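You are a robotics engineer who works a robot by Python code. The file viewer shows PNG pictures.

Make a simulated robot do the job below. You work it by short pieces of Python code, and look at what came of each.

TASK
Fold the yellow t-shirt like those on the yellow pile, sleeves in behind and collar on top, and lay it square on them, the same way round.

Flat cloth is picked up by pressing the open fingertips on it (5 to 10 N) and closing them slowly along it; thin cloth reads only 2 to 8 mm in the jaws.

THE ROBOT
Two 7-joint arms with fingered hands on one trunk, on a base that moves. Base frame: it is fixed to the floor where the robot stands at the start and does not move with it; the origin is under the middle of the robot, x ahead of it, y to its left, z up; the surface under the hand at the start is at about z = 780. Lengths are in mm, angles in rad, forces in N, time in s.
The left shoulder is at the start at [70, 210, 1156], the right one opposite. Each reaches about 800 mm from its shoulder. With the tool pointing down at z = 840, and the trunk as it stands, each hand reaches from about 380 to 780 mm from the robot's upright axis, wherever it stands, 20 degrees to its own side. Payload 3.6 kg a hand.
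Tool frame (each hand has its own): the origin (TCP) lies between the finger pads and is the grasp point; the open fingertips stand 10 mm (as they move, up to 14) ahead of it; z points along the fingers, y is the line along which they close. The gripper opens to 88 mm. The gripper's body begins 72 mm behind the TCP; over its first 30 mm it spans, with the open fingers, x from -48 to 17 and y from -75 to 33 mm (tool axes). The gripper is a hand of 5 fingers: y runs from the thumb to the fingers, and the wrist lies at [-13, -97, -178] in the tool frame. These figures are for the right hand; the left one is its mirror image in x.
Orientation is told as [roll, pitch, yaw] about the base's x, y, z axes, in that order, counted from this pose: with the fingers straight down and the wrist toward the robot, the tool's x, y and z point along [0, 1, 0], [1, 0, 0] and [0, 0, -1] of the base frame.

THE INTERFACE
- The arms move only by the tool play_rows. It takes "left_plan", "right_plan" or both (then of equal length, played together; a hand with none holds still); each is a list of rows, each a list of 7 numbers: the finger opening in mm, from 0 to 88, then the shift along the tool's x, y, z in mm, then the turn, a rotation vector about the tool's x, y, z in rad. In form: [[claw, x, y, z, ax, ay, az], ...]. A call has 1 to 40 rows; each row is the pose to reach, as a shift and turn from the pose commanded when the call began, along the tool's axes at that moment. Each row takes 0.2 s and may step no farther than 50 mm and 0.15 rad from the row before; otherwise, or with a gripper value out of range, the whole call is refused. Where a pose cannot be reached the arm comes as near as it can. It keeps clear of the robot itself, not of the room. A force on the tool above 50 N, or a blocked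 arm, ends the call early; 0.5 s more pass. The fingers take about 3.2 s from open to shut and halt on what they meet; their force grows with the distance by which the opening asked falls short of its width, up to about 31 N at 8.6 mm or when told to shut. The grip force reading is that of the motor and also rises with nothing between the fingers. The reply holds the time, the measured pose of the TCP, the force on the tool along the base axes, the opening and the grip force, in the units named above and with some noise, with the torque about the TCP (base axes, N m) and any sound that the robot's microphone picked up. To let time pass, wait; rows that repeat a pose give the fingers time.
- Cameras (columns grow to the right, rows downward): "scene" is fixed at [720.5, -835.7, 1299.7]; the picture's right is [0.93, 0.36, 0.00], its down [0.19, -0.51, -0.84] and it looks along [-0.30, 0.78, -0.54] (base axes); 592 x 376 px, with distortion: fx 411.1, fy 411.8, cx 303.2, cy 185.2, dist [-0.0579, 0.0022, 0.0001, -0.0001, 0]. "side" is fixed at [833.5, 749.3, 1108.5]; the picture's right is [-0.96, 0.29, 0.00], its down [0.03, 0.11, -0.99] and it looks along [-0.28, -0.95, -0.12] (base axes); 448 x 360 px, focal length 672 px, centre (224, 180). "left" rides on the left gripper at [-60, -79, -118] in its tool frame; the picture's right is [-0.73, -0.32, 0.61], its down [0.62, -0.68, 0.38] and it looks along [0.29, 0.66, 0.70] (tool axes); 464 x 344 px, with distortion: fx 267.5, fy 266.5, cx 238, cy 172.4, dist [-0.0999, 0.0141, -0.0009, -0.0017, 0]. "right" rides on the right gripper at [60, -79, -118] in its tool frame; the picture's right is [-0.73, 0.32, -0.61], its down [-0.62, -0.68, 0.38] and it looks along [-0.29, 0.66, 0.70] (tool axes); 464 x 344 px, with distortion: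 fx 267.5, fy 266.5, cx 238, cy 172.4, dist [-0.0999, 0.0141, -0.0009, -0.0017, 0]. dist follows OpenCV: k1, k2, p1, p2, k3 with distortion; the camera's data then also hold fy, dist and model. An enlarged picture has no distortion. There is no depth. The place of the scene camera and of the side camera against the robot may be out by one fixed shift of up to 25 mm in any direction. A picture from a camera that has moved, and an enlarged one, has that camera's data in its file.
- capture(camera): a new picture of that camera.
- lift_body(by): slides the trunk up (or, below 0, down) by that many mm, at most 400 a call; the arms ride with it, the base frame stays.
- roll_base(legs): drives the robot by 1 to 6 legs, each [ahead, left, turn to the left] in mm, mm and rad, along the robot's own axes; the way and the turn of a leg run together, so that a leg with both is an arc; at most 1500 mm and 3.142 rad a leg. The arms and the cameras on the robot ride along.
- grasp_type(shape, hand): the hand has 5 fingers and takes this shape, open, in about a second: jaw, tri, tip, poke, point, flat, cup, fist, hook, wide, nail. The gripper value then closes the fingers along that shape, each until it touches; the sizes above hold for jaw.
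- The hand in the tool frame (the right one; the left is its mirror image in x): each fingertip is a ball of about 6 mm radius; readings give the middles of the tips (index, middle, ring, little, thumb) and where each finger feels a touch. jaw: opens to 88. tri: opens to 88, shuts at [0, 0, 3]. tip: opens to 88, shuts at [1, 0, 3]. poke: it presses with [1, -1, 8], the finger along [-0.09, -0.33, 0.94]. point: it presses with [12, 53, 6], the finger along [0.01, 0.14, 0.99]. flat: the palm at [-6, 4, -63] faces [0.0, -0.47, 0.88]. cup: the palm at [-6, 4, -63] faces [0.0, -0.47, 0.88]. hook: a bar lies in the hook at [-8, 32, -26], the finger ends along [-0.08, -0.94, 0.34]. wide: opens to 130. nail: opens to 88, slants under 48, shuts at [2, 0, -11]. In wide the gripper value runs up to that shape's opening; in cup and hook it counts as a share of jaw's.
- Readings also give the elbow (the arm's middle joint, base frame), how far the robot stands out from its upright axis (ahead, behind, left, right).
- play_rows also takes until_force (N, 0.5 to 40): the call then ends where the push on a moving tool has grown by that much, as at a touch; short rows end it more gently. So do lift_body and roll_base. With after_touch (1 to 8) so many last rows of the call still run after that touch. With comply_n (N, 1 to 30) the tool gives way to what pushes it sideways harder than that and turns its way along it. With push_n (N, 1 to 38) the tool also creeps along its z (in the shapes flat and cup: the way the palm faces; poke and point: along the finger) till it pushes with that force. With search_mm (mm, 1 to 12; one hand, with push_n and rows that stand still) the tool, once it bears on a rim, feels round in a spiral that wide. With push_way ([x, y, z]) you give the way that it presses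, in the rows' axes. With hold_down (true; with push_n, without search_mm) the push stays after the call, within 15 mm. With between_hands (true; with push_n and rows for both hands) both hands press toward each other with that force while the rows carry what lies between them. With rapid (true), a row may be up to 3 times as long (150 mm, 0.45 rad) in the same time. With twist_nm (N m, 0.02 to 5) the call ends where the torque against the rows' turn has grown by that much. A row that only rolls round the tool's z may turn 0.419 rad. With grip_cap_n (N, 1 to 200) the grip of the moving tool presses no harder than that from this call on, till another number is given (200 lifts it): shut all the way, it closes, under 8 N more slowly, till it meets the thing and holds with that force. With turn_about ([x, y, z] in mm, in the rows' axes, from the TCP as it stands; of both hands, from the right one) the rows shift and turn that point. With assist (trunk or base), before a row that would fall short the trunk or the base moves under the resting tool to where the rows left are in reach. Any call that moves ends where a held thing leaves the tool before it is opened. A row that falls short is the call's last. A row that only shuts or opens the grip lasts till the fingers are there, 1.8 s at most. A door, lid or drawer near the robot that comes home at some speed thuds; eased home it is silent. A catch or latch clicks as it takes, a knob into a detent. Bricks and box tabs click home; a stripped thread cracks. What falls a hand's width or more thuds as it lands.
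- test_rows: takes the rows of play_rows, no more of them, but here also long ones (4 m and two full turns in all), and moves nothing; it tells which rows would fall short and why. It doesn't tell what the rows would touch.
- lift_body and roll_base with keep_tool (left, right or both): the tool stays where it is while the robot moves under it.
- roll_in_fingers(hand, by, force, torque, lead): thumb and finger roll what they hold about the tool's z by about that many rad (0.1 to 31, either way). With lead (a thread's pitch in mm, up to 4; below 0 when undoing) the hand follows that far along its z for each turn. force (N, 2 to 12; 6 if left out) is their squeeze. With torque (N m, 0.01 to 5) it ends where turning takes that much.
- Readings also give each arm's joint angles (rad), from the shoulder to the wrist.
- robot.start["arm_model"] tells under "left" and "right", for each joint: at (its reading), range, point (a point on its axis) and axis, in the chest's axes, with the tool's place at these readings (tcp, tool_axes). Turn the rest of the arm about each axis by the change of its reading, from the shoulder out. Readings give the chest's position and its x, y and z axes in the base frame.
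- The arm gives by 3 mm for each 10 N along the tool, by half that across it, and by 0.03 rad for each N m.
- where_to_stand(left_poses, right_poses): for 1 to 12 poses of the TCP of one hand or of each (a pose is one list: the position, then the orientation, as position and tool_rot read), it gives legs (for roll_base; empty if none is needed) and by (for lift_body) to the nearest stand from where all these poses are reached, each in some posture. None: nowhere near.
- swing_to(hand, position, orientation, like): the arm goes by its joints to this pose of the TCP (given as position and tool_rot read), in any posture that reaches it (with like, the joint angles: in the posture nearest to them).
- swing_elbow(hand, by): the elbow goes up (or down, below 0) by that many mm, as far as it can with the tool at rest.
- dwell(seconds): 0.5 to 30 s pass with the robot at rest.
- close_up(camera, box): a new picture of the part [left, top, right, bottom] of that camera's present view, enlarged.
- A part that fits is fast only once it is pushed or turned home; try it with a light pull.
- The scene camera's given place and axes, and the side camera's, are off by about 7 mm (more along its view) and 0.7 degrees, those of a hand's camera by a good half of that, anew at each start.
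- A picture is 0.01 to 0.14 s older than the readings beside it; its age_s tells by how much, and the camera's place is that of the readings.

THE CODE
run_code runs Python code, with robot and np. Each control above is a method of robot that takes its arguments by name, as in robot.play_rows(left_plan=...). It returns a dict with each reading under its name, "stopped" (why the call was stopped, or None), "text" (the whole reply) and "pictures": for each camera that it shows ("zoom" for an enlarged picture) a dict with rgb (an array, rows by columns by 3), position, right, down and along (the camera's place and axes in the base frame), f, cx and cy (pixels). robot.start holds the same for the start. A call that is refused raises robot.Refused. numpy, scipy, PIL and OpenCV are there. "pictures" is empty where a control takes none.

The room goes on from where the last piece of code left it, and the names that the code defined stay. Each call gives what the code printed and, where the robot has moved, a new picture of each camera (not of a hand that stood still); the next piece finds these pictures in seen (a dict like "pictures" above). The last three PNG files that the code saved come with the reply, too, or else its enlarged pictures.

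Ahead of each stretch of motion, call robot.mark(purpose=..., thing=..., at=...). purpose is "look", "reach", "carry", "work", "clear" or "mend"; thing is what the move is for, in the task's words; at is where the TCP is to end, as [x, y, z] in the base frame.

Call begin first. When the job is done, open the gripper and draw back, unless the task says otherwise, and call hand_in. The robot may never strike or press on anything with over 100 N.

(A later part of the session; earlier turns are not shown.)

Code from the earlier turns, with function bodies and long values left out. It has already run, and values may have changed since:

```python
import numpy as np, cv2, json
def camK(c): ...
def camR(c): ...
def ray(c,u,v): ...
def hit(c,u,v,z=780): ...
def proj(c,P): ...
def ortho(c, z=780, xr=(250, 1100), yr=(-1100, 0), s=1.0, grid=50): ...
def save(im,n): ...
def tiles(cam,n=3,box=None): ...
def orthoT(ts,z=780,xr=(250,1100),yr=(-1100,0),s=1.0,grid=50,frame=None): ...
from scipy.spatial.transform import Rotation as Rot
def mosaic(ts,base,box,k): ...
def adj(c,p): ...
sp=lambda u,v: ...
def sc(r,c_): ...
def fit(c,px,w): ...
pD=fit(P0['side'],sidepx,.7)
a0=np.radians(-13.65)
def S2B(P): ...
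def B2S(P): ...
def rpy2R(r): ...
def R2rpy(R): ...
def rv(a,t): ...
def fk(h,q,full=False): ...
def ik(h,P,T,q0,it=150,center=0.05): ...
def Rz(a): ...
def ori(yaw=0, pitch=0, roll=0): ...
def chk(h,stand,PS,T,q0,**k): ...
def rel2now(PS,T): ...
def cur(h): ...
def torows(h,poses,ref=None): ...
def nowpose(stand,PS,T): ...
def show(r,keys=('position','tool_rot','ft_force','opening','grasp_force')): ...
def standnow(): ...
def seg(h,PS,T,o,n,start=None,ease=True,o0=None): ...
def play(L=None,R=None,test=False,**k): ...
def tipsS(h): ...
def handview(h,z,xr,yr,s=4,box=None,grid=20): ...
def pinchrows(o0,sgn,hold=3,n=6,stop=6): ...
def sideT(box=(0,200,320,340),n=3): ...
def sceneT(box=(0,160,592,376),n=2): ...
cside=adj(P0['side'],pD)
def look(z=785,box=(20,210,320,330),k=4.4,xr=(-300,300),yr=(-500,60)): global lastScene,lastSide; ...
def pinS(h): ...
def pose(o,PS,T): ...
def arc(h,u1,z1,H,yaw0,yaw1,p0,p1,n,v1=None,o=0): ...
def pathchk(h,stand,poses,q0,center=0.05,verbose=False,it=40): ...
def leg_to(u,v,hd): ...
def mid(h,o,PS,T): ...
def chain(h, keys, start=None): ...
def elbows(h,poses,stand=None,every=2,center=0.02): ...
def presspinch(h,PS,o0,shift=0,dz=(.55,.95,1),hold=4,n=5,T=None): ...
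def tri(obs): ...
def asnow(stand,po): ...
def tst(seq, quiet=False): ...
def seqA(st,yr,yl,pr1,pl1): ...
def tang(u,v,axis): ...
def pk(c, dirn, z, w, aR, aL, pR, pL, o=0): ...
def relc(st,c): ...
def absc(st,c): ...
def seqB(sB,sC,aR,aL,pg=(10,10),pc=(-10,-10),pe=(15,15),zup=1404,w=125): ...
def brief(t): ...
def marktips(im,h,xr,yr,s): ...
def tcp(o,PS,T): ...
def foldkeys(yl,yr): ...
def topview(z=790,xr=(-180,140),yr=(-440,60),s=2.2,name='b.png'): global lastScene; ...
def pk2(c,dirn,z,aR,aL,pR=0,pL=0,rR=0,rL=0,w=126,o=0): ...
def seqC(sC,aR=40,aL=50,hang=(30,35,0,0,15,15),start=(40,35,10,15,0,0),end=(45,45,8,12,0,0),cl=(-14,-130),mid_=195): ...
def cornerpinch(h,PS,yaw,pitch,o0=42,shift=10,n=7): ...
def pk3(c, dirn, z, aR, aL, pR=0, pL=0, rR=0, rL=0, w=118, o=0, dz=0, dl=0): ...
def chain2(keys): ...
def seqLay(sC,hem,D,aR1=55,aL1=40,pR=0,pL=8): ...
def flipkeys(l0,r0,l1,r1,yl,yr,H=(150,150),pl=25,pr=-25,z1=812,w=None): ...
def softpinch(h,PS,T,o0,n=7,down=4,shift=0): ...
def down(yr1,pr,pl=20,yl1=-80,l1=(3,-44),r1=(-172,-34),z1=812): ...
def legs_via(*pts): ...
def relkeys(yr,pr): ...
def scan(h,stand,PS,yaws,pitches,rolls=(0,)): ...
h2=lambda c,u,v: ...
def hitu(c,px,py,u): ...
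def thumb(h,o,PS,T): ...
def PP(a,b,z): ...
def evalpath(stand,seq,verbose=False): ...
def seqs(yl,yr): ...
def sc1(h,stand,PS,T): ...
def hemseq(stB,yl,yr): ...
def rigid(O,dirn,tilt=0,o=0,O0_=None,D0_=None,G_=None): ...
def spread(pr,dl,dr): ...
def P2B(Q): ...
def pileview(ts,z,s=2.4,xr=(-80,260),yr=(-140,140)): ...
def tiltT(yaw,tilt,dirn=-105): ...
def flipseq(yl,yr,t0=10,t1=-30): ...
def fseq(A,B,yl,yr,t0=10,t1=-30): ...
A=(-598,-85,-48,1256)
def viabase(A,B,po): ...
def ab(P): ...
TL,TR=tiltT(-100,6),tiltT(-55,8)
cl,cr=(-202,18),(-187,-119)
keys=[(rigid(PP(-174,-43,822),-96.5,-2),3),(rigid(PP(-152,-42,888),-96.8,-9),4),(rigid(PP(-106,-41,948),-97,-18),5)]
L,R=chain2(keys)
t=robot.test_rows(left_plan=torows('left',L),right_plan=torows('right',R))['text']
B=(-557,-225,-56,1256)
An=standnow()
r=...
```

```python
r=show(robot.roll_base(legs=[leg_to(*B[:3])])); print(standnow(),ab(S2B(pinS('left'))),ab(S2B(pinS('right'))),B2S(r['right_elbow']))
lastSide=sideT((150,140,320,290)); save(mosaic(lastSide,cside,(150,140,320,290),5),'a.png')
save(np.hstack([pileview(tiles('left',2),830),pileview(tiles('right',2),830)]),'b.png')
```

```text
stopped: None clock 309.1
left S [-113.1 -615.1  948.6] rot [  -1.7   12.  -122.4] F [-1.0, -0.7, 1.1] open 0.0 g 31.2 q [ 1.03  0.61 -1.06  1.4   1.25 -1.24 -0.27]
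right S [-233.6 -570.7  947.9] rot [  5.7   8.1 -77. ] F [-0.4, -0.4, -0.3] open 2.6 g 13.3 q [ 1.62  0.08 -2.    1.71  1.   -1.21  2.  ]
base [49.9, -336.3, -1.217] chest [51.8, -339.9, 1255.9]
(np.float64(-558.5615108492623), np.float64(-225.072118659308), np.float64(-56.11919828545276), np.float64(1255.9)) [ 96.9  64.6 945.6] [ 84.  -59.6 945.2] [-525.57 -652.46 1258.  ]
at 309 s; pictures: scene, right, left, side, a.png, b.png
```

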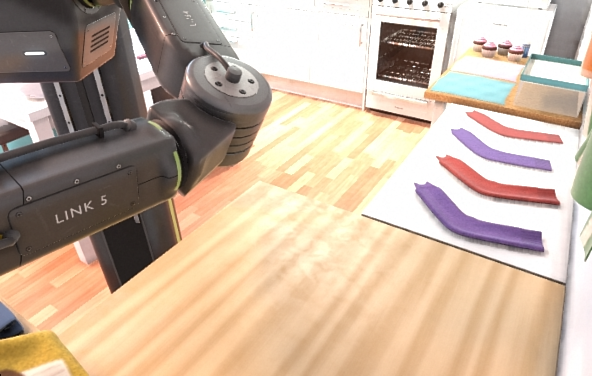

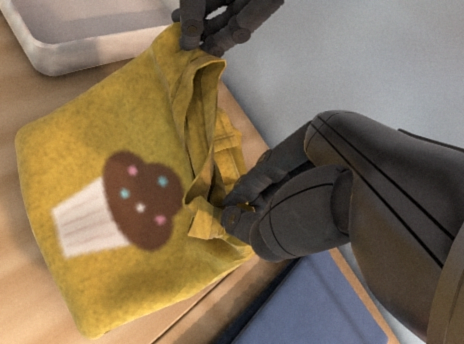

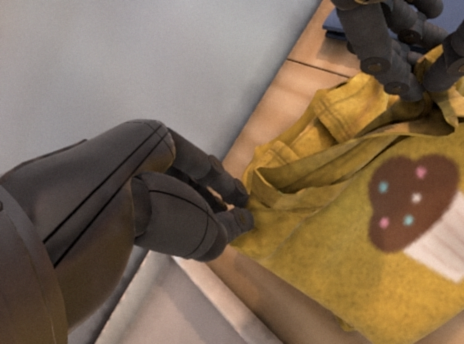

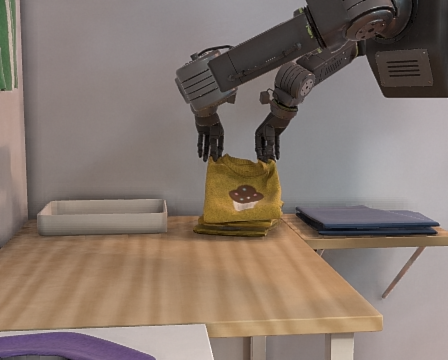

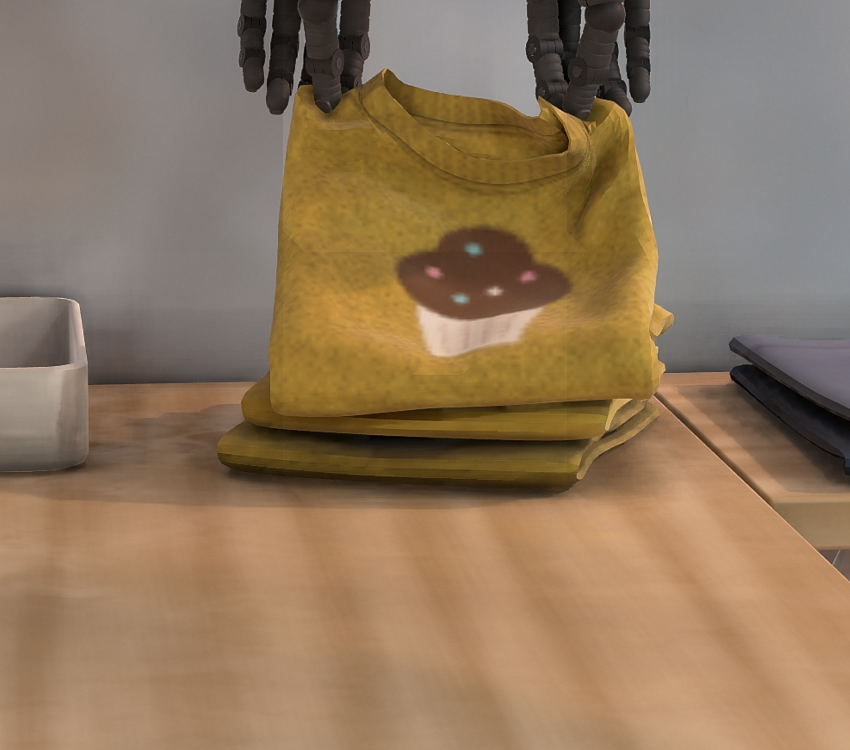

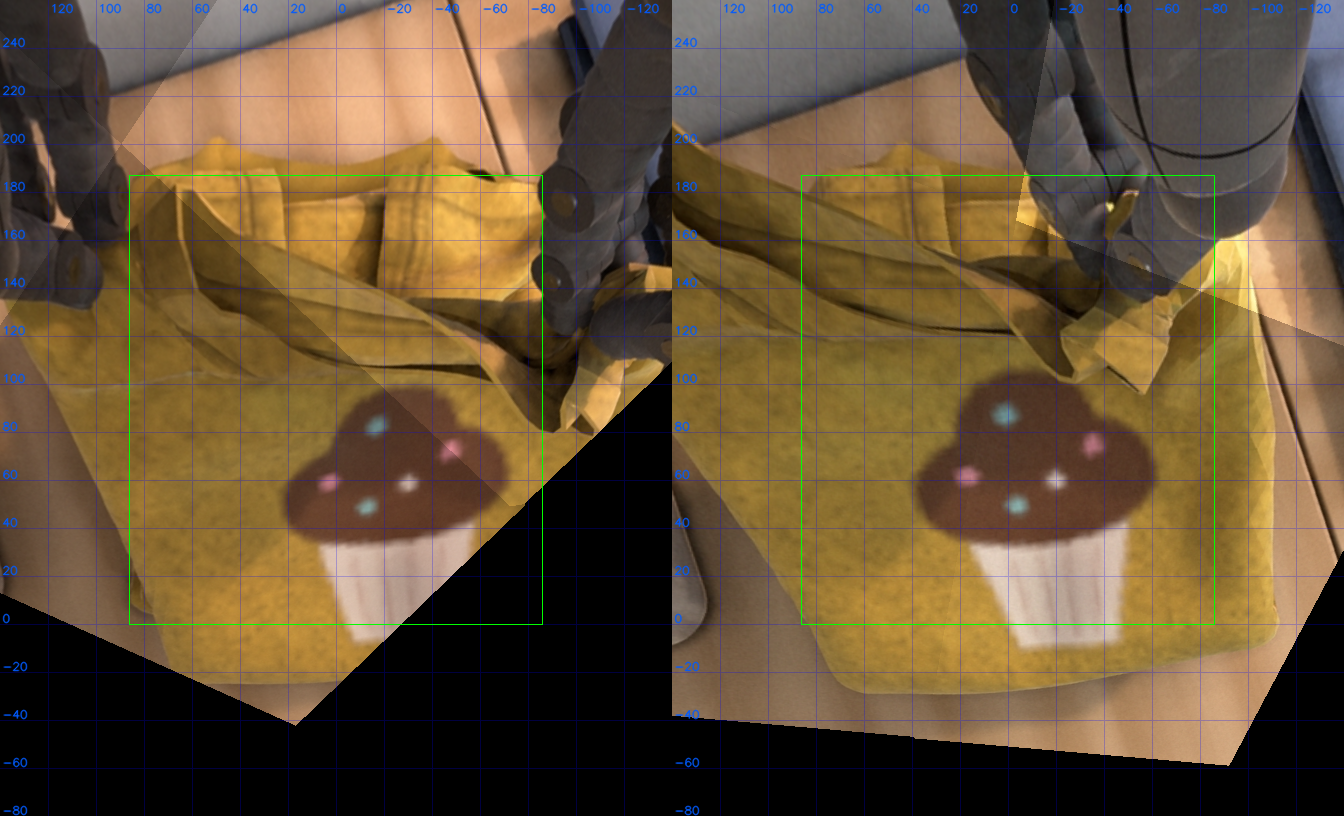

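```python
G={h:cur(h) for h in('left','right')}
latB=Rz(a0+np.radians(-105))@np.array([0,1,0])
def hp(h,a,b,z,tilt=0,dyaw=0,o=0):
    T=Rot.from_rotvec(-latB*np.radians(tilt)).as_matrix()@Rz(np.radians(dyaw))@G[h][1]; return pose(o,PP(a,b,z),T)
L,R=chain2([((hp('left',128,66,921,-5),hp('right',113,-58,921,-5)),3),((hp('left',156,67,882,-10),hp('right',139,-57,882,-10)),4)])
t=robot.test_rows(left_plan=torows('left',L+[hp('left',176,67,858,-12)]),right_plan=torows('right',R+[hp('right',165,-57,858,-12)]))['text']; print(t.split('\n')[0])
if t.startswith('every'):
    r=play(L,R); print(B2S(r['right_elbow']))
    lastSide=sideT((170,160,310,260)); save(mosaic(lastSide,cside,(170,160,310,260),6),'a.png')
    save(np.hstack([pileview(tiles('left',2),835),pileview(tiles('right',2),835)]),'b.png')
    lastScene=sceneT((0,290,160,376)); save(pileview(lastScene,830,s=4,xr=(-60,80),yr=(-140,60)),'c.png')
```

```text
left hand would fall short: row 8 (row 8: the arm is stretched; short by 4.0 mm and 0.0 rad; the last pose is in reach with the trunk moved by -50.0 mm; with assist the robot looks for a place from which the rows are in reach)
at 309 s; pictures: scene, side
```

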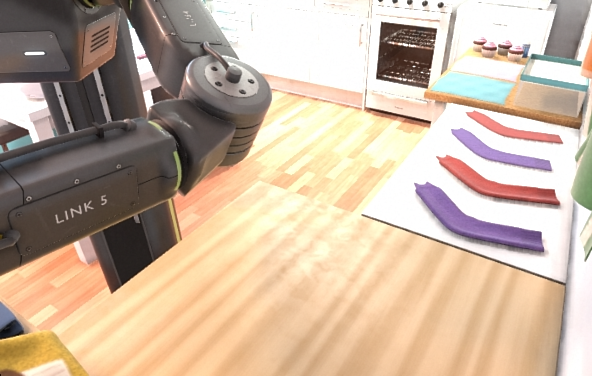

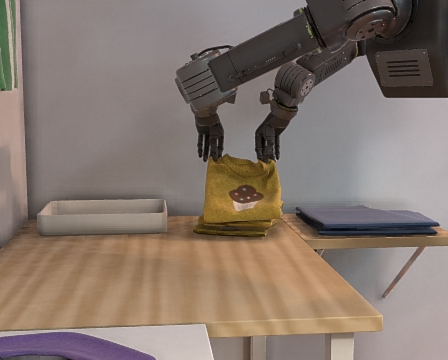

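```python
L,R=chain2([((hp('left',128,66,921,-3),hp('right',113,-58,921,-5)),3),((hp('left',156,67,882,-6),hp('right',139,-57,882,-10)),4)])
t=robot.test_rows(left_plan=torows('left',L+[hp('left',174,67,858,-5)]),right_plan=torows('right',R+[hp('right',165,-57,858,-12)]))['text']; print(t.split('\n')[0])
if t.startswith('every'):
    r=play(L,R); print(B2S(r['right_elbow']))
    lastSide=sideT((170,160,310,260)); save(mosaic(lastSide,cside,(170,160,310,260),6),'a.png')
    save(np.hstack([pileview(tiles('left',2),835),pileview(tiles('right',2),835)]),'b.png')
    lastScene=sceneT((0,290,160,376)); save(pileview(lastScene,830,s=4,xr=(-60,80),yr=(-140,60)),'c.png')
```

```text
every row is in reach
stopped: None clock 311.3
left S [-126.7 -673.7  885.1] rot [  -2.1   17.9 -122.4] F [-1.1, -0.7, 1.9] open 0.0 g 31.5 q [ 1.1   0.29 -1.18  0.88  1.24 -1.17 -0.42]
right S [-245.9 -625.3  885.2] rot [ 12.4  15.1 -75.5] F [-0.5, 0.2, -0.2] open 1.7 g 14.1 q [ 1.46  0.23 -2.02  1.54  1.   -0.93  1.81]
base [49.9, -336.3, -1.217] chest [51.2, -340.2, 1256.6]
[-565.97 -672.56 1212.  ]
at 315 s; pictures: scene, right, left, side, a.png, b.png, c.png
```

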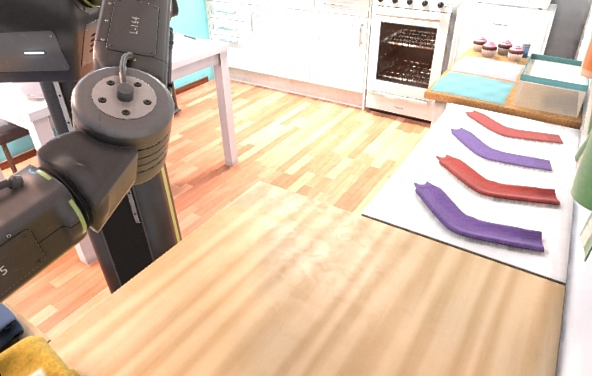

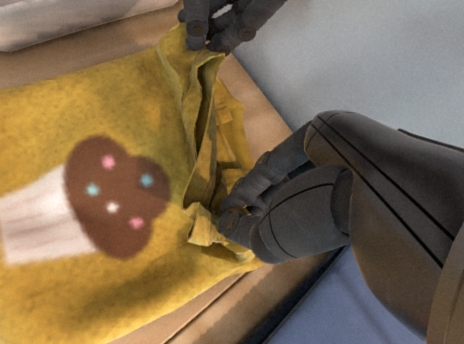

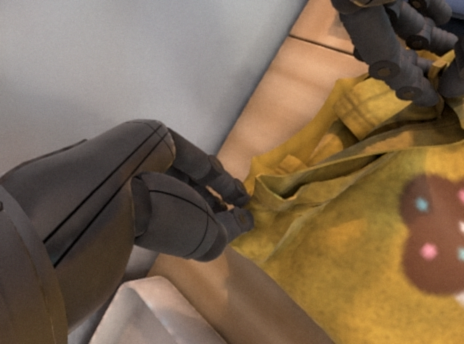

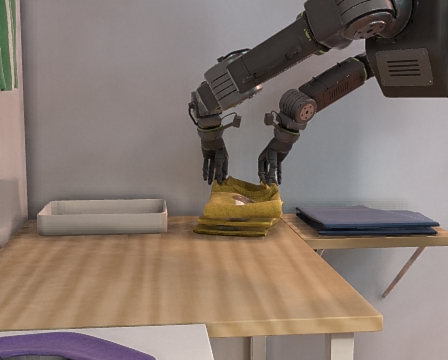

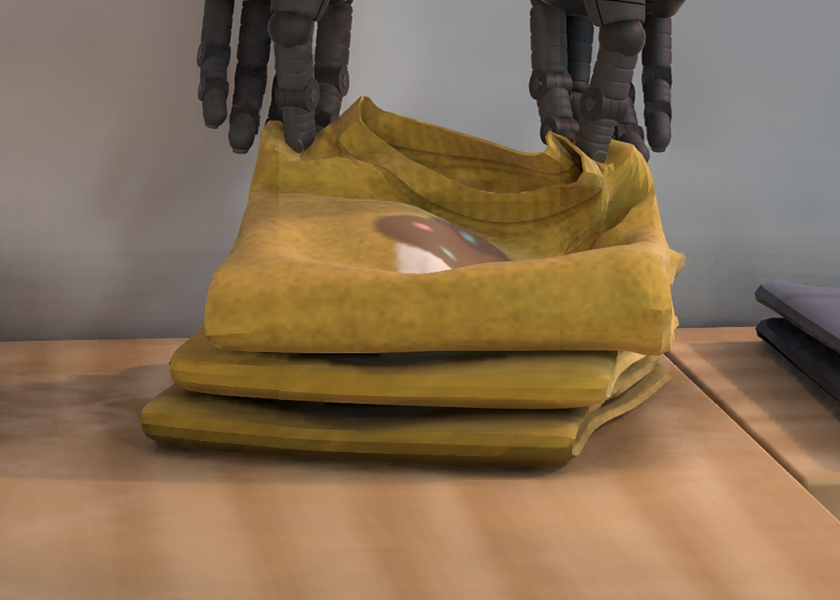

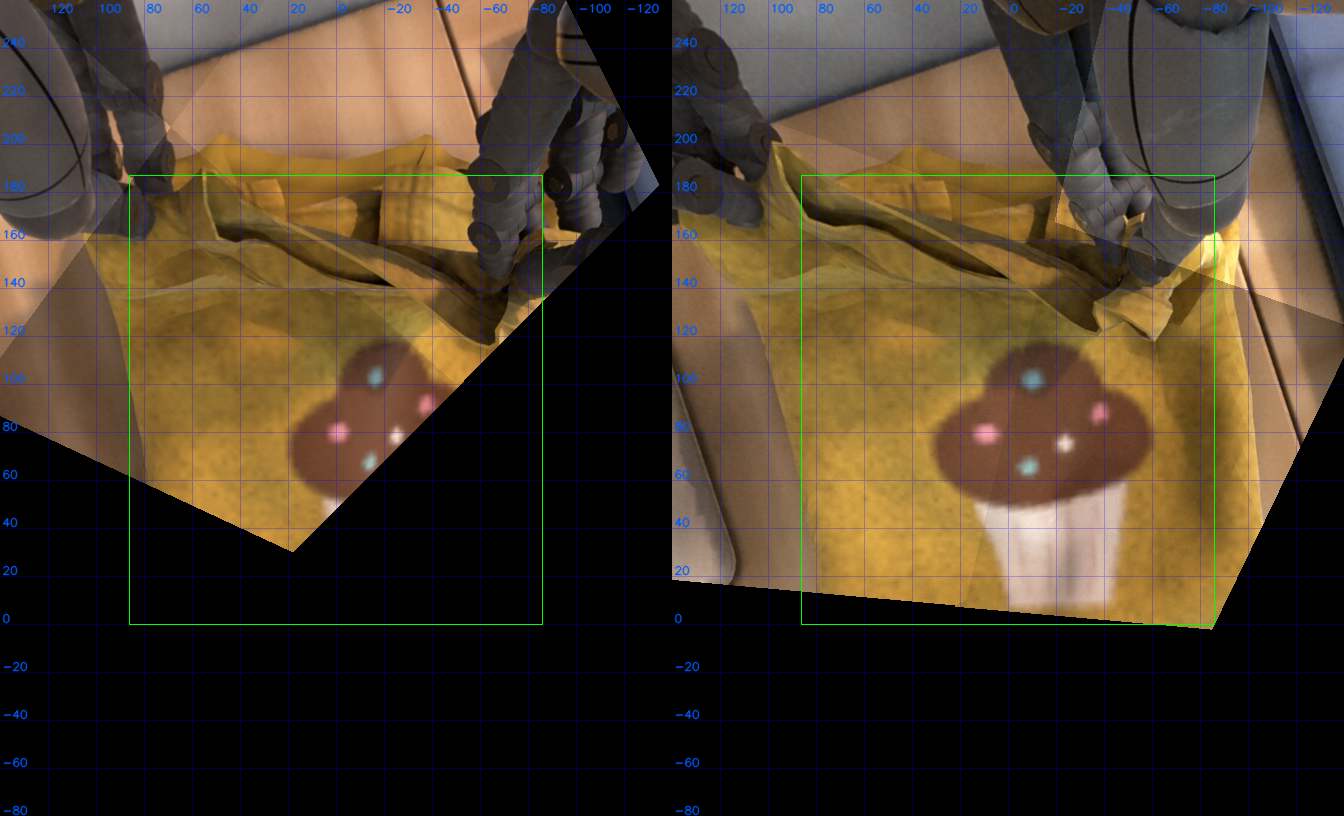

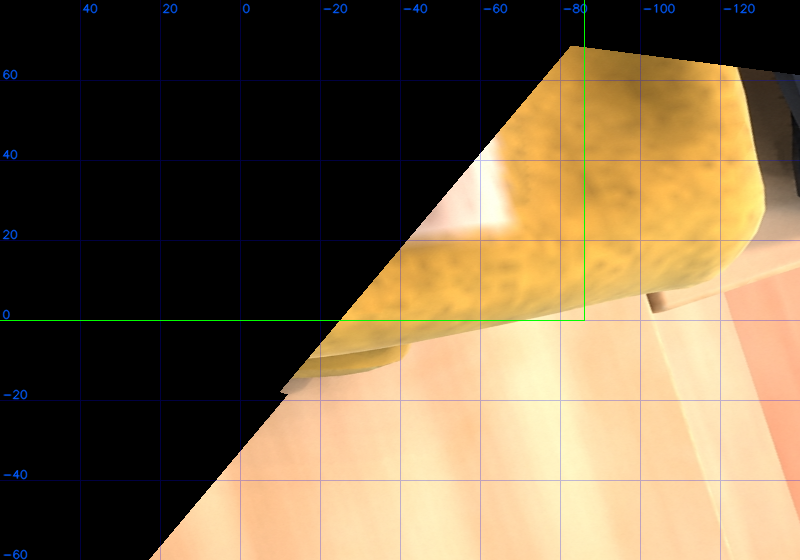

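```python
L,R=chain2([((hp('left',162,67,868,-6),hp('right',153,-58,872,-13)),2),((hp('left',164,67,856,-6),hp('right',161,-60,856,-16)),3)])
t=robot.test_rows(left_plan=torows('left',L),right_plan=torows('right',R))['text']; print(t.split('\n')[0])
if t.startswith('every'):
    r=play(L,R); print(B2S(r['right_elbow']))
    lastSide=sideT((170,160,310,260)); save(mosaic(lastSide,cside,(170,160,310,260),6),'a.png')
    save(np.hstack([pileview(tiles('left',2),850),pileview(tiles('right',2),850)]),'b.png')
    save(np.hstack([robot.close_up(camera='left',box=[170,110,400,310])['pictures']['zoom']['rgb'],robot.close_up(camera='right',box=[110,110,340,310])['pictures']['zoom']['rgb']]),'c.png')
```

```text
every row is in reach
stopped: None clock 319.8
left S [-127.8 -680.2  859.8] rot [  -2.1   17.9 -122.4] F [-1.9, -1.2, 1.2] open 0.0 g 30.8 q [ 1.09  0.23 -1.18  0.74  1.24 -1.11 -0.49]
right S [-254.3 -645.6  859.8] rot [ 17.2  20.  -74.3] F [-0.4, -0.7, 0.2] open 1.7 g 14.0 q [ 1.41  0.28 -2.02  1.44  1.13 -0.77  1.66]
base [49.9, -336.3, -1.217] chest [50.9, -340.4, 1255.2]
[-582.49 -676.57 1195.  ]
at 320 s; pictures: scene, right, left, side, a.png, b.png, c.png
```

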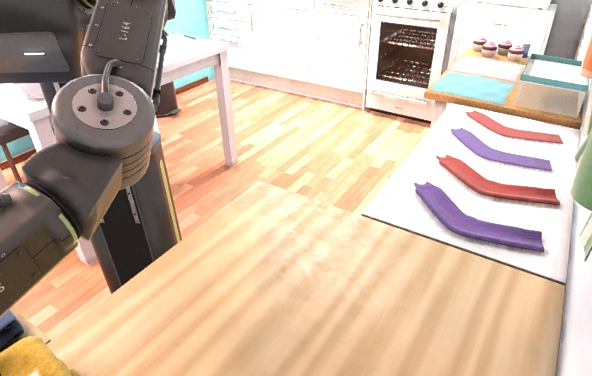

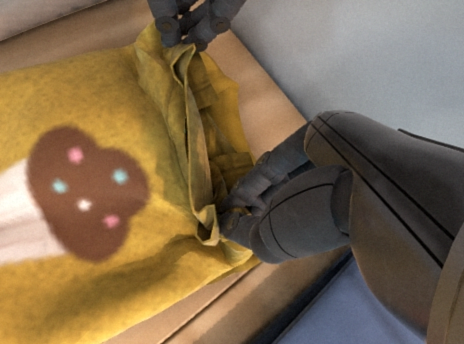

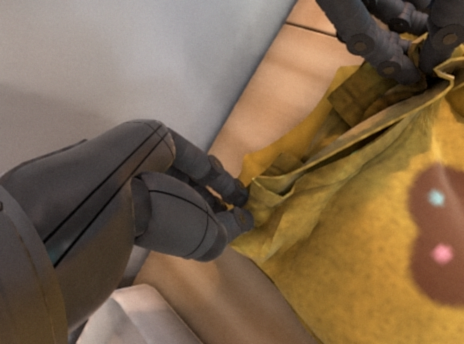

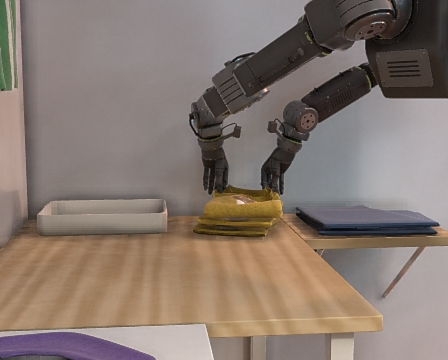

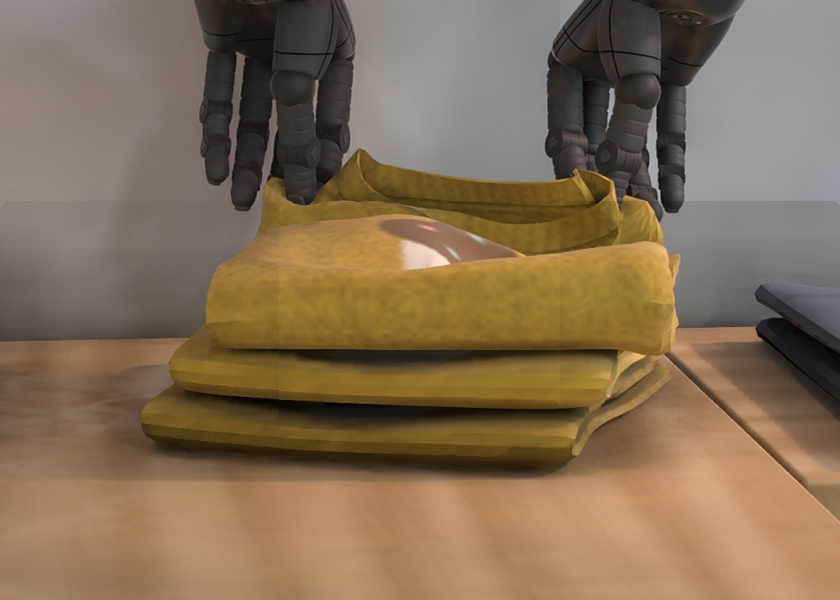

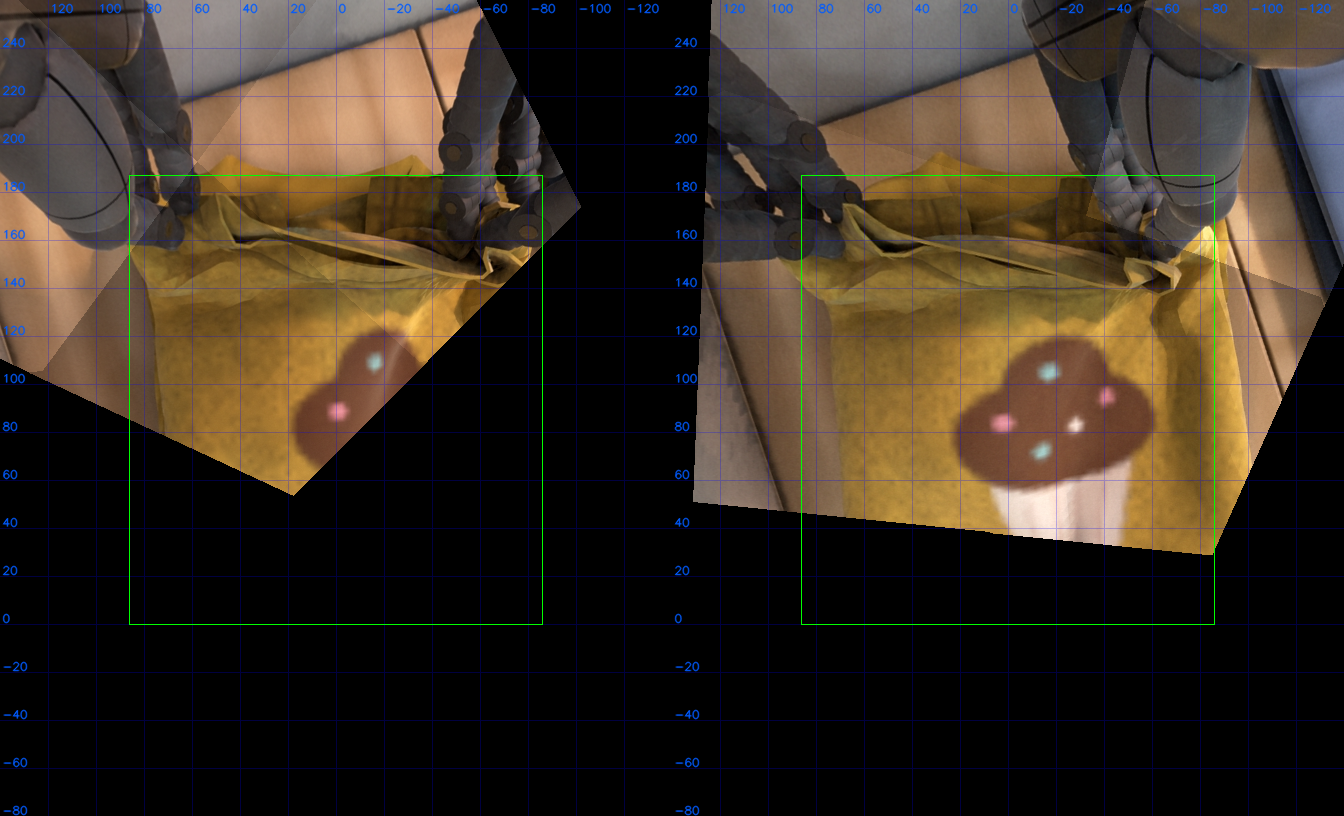

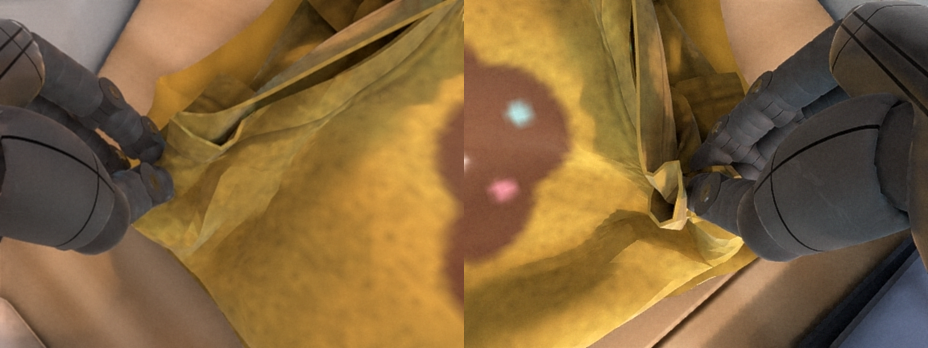

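```python
def thumbP(o,a,b,z,T): return thumb('x',o,PP(a,b,z),T)
tl=ab(S2B(tipsS('left')[4])); tr=ab(S2B(tipsS('right')[4])); print(tl,tr)
keys=[((thumbP(14,160,66,853,tiltT(-109,-10)),thumbP(14,156,-63,853,tiltT(-62,-16))),3),
((thumbP(18,168,66,848,tiltT(-109,0)),thumbP(18,168,-64,848,tiltT(-62,-2))),3),
((thumbP(18,181,66,846,tiltT(-109,8)),thumbP(18,186,-68,846,tiltT(-62,8))),3),
((thumbP(18,176,68,880,tiltT(-109,8)),thumbP(18,184,-70,880,tiltT(-62,8))),3),
((thumbP(18,120,85,905,tiltT(-106,4)),thumbP(16,115,-70,905,tiltT(-64,4))),4)]
L,R=chain2(keys)
t=robot.test_rows(left_plan=torows('left',L),right_plan=torows('right',R))['text']; print(t.split('\n')[0])
if t.startswith('every'):
    robot.mark(purpose='work',thing='yellow t-shirt shoulders',at=[float(x) for x in L[8][1]])
    r=play(L,R); print(B2S(r['right_elbow']))
    lastSide=sideT((170,160,310,260)); save(mosaic(lastSide,cside,(170,160,310,260),6),'a.png')
    save(np.hstack([pileview(tiles('left',2),850),pileview(tiles('right',2),850)]),'b.png')
```

```text
[161.5  65.9 861.1] [155.2 -63.  860.3]
every row is in reach
stopped: None clock 324.2
left S [-105.4 -661.5  908.5] rot [   0.    -3.6 -119.7] F [0.1, 0.1, 0.0] open 17.3 g 0.1 q [ 0.93  0.58 -1.04  1.27  1.29 -0.87 -0.41]
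right S [-242.3 -615.3  907.6] rot [ -2.9  -2.9 -77.3] F [0.1, -0.3, 0.0] open 16.1 g 0.1 q [ 1.49  0.06 -2.04  1.62  0.75 -1.35  1.97]
base [49.9, -336.3, -1.217] chest [51.4, -340.1, 1255.4]
[-521.66 -647.39 1217.  ]
at 324 s; pictures: scene, right, left, side, a.png, b.png
```

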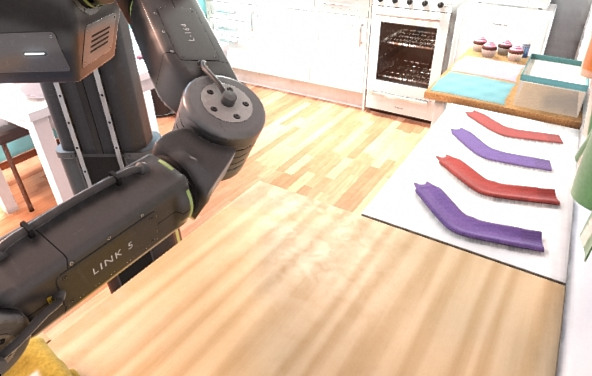

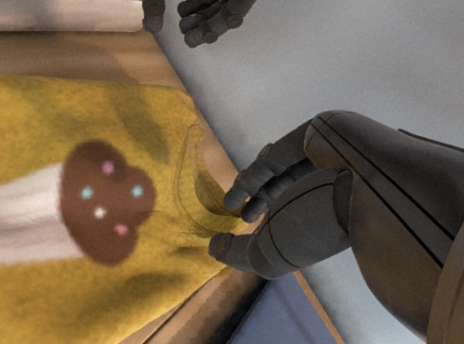

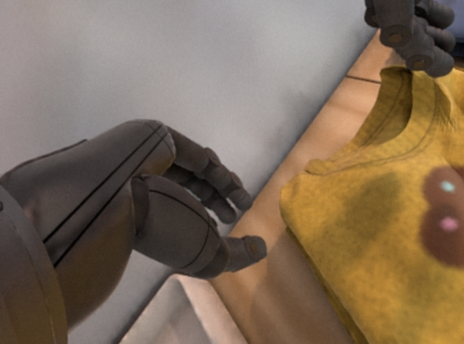

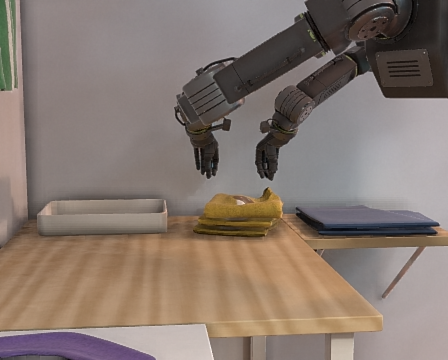

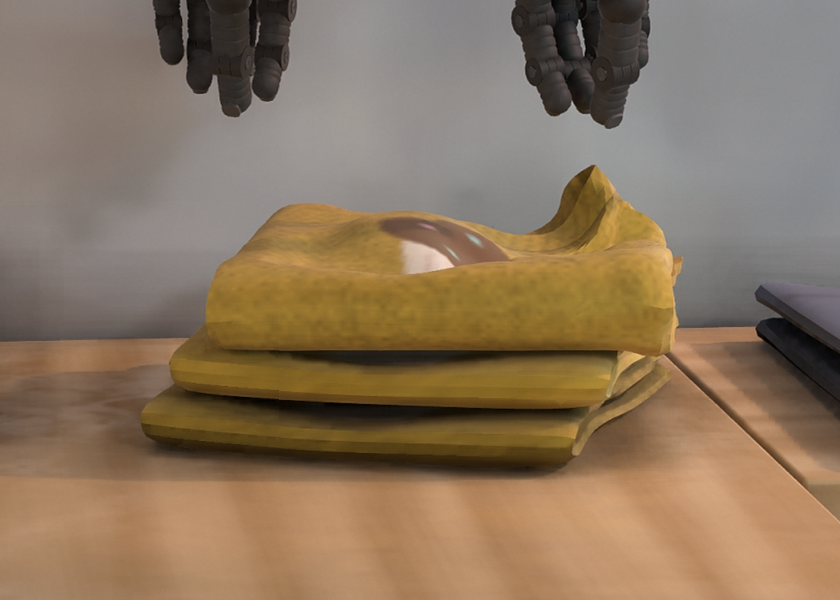

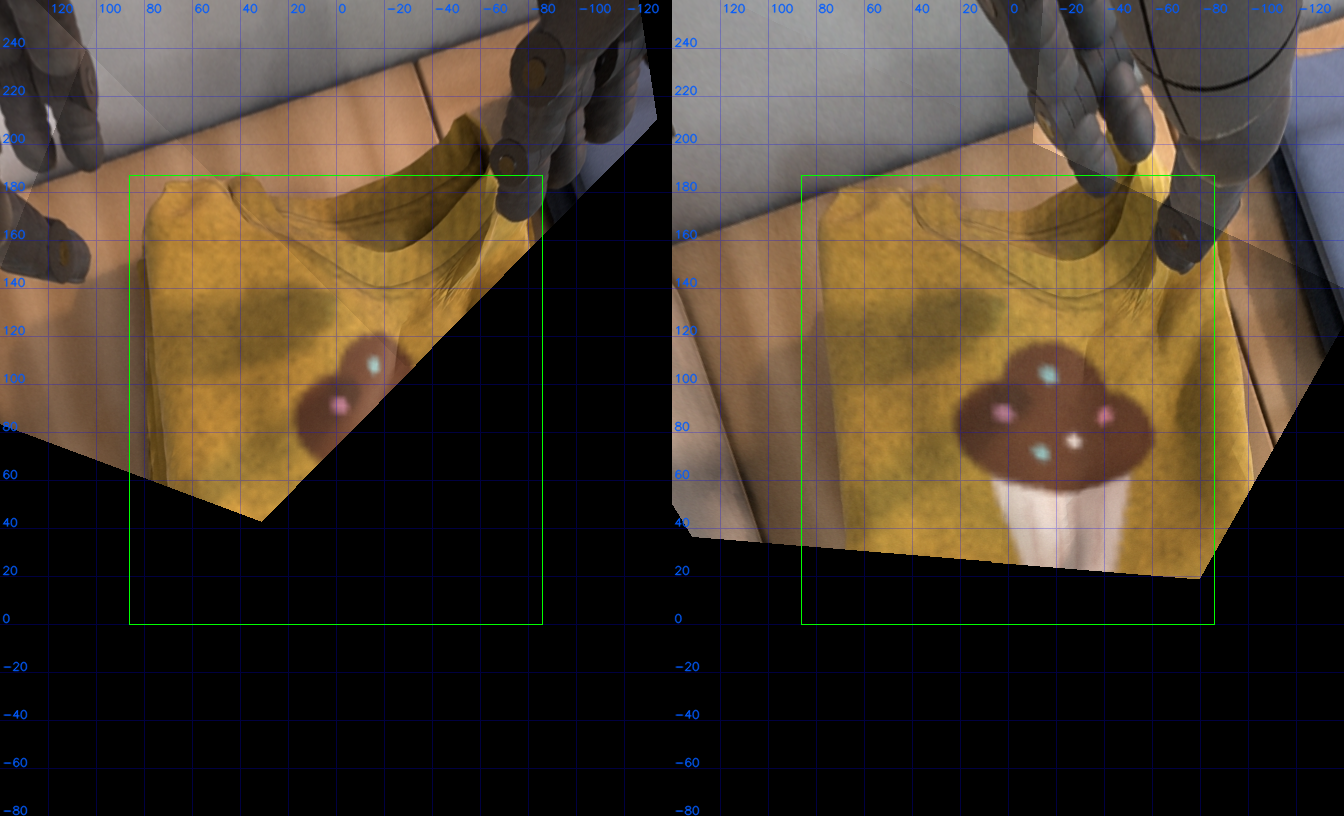

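```python
zl=robot.close_up(camera='left',box=[330,30,464,170])['pictures']['zoom']; zs=adj(robot.close_up(camera='side',box=[240,175,296,220])['pictures']['zoom'],pD); zr=robot.close_up(camera='right',box=[130,150,300,310])['pictures']['zoom']
save(cv2.resize(zl['rgb'],None,fx=2,fy=2),'a.png'); save(cv2.resize(zs['rgb'],None,fx=2,fy=2),'b.png'); save(cv2.resize(zr['rgb'],None,fx=2,fy=2),'c.png')
```

```text
at 324 s; pictures: a.png, b.png, c.png
```

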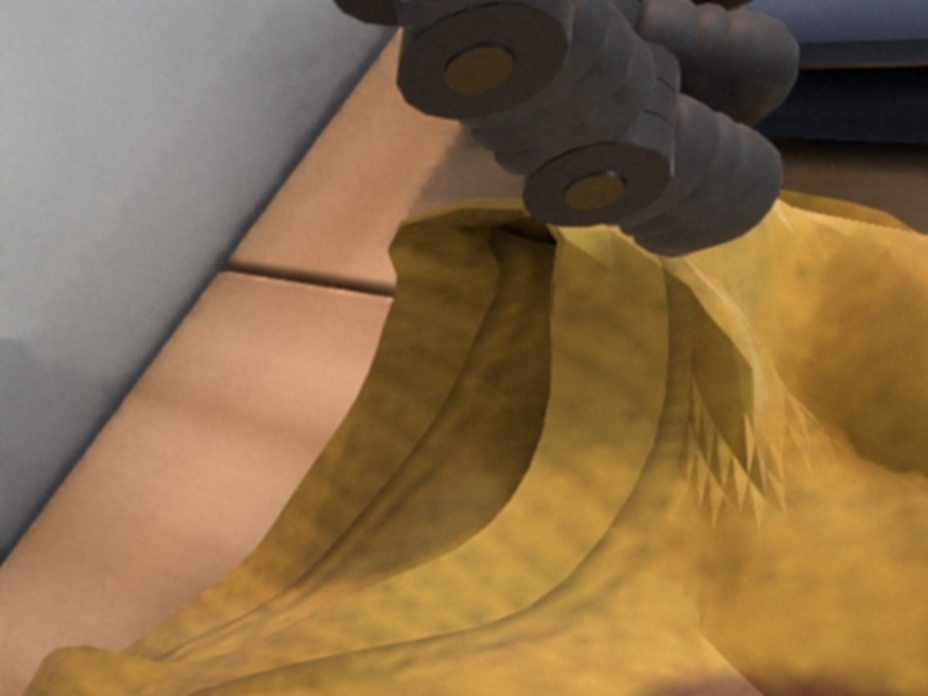

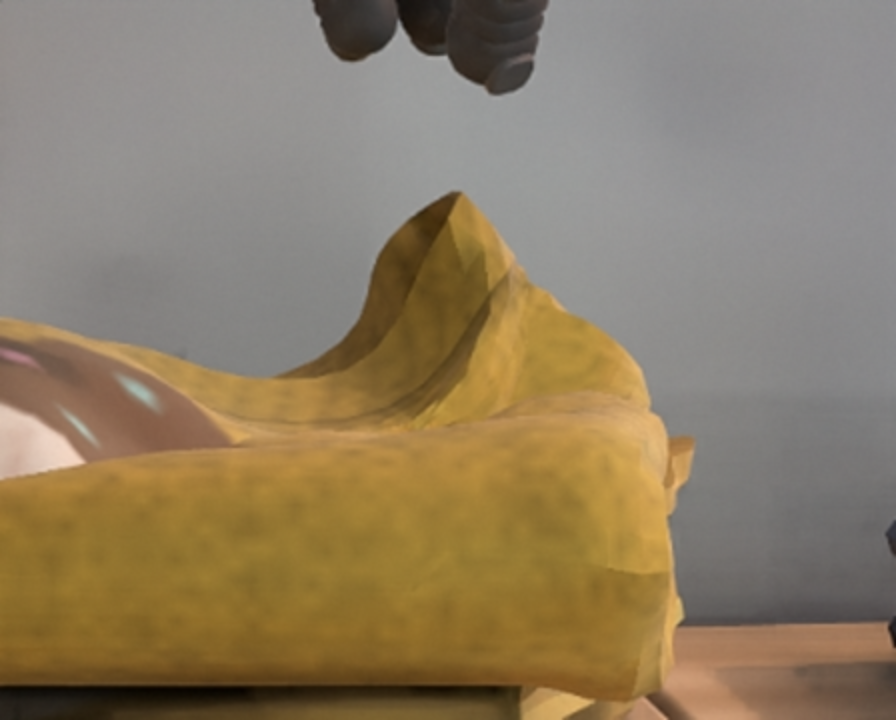

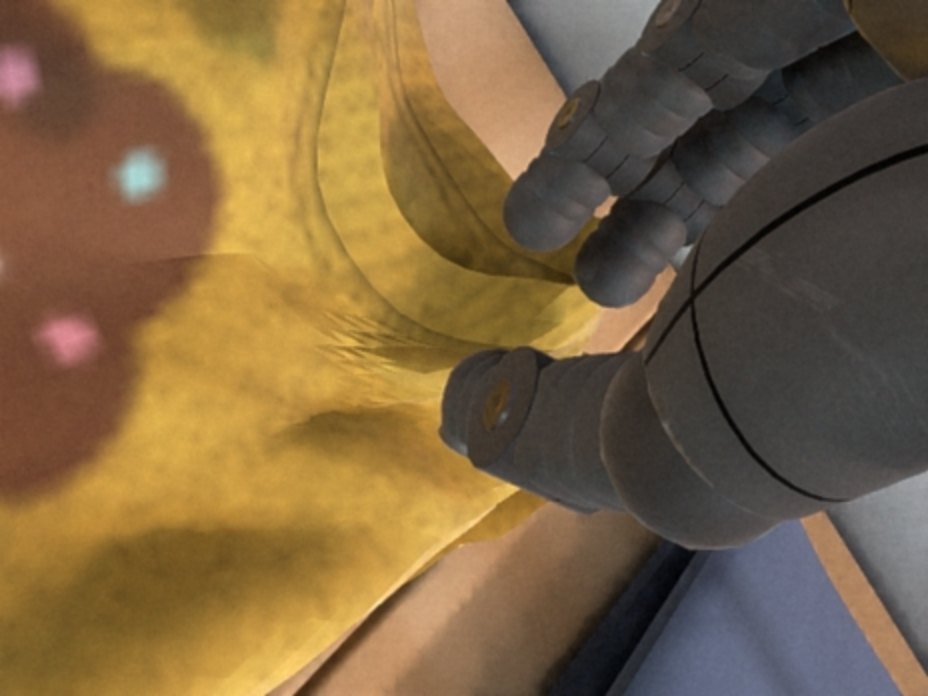

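```python
print('tip',ab(tri([h2(zl,480,205),h2(zs,455,195)])),'front',ab(tri([h2(zl,555,232),h2(zs,458,195)])),'base',ab(tri([h2(zl,668,262),h2(zs,518,275)])))
T1=ori(-48,-12)
Rk=[(mid('right',18,PP(160,-12,890),ori(-54,-6)),4),(mid('right',18,PP(172,-8,852),T1),3),(mid('right',18,PP(178,-45,852),T1),4),(mid('right',18,PP(183,-78,853),T1),4),(mid('right',16,PP(165,-95,892),ori(-45,-4)),3),(mid('right',14,PP(60,-128,895),ori(-35,10)),5)]
R=chain('right',Rk)
L=chain('left',[(tcp(18,PP(62,100,965),ori(-100,0)),len(R))])
t=robot.test_rows(left_plan=torows('left',L),right_plan=torows('right',R))['text']; print(t.split('\n')[0]); elbows('right',R,every=4)
```

```text
tip [181.4 -47.9 872.9] front [168.7 -49.5 874. ] base [162.6 -59.2 862.1]
every row is in reach
   right 0 [-229. -623.  907.] [ 1.48  0.06 -2.02  1.54  0.79 -1.26  1.87] 0.0 [-519. -648. 1216.]
   right 4 [-205. -649.  883.] [ 1.39  0.07 -1.94  1.28  0.95 -1.02  1.45] 0.0 [-522. -645. 1192.]
   right 8 [-222. -655.  858.] [ 1.32  0.12 -1.89  1.24  0.98 -0.99  1.27] 0.0 [-536. -648. 1171.]
   right 12 [-263. -652.  858.] [ 1.31  0.26 -1.87  1.45  0.89 -1.04  1.34] 0.0 [-574. -668. 1169.]
   right 16 [-286. -637.  887.] [ 1.33  0.37 -1.86  1.71  0.72 -1.12  1.46] 0.0 [-606. -682. 1178.]
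   right 20 [-296. -574.  896.] [ 1.26  0.39 -1.9   1.98  0.36 -1.25  1.64] 0.0 [-614. -679. 1158.]
   right 22 [-297. -518.  896.] [ 1.18  0.31 -1.94  2.07  0.16 -1.39  1.7 ] 0.0 [-598. -663. 1133.]
at 324 s; pictures: scene, side
```

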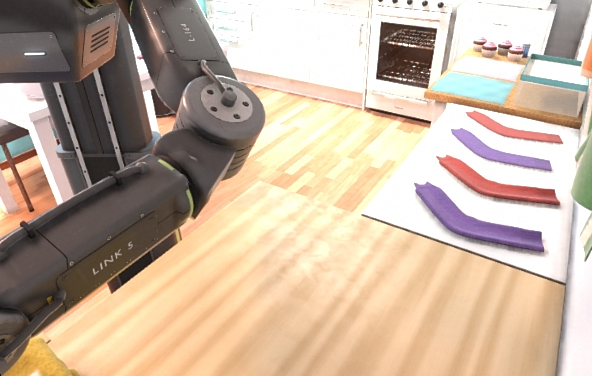

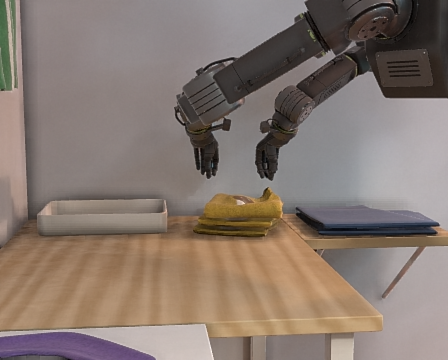

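```python
robot.mark(purpose='work',thing='yellow t-shirt collar',at=[float(x) for x in R[14][1]])
r=play(L,R); print(B2S(r['right_elbow']))
lastSide=sideT((170,160,310,260)); save(mosaic(lastSide,cside,(170,160,310,260),6),'a.png')
save(np.hstack([pileview(tiles('left',2),845),pileview(tiles('right',2),845)]),'b.png')
```

```text
stopped: None clock 329.5
left S [ -71.1 -594.6  964.3] rot [   0.1   -0.4 -113.8] F [-0.3, 0.4, 0.1] open 17.3 g 0.0 q [ 0.93  0.82 -0.99  1.56  1.27 -1.   -0.2 ]
right S [-296.3 -518.1  896.2] rot [  0.3  -9.8 -49.2] F [0.3, -0.3, 0.0] open 14.2 g 0.1 q [ 1.37  0.22 -2.11  2.07  0.24 -1.36  1.92]
base [49.9, -336.3, -1.217] chest [51.5, -339.3, 1256.1]
[-567.62 -665.76 1180.  ]
at 329 s; pictures: scene, right, left, side, a.png, b.png
```

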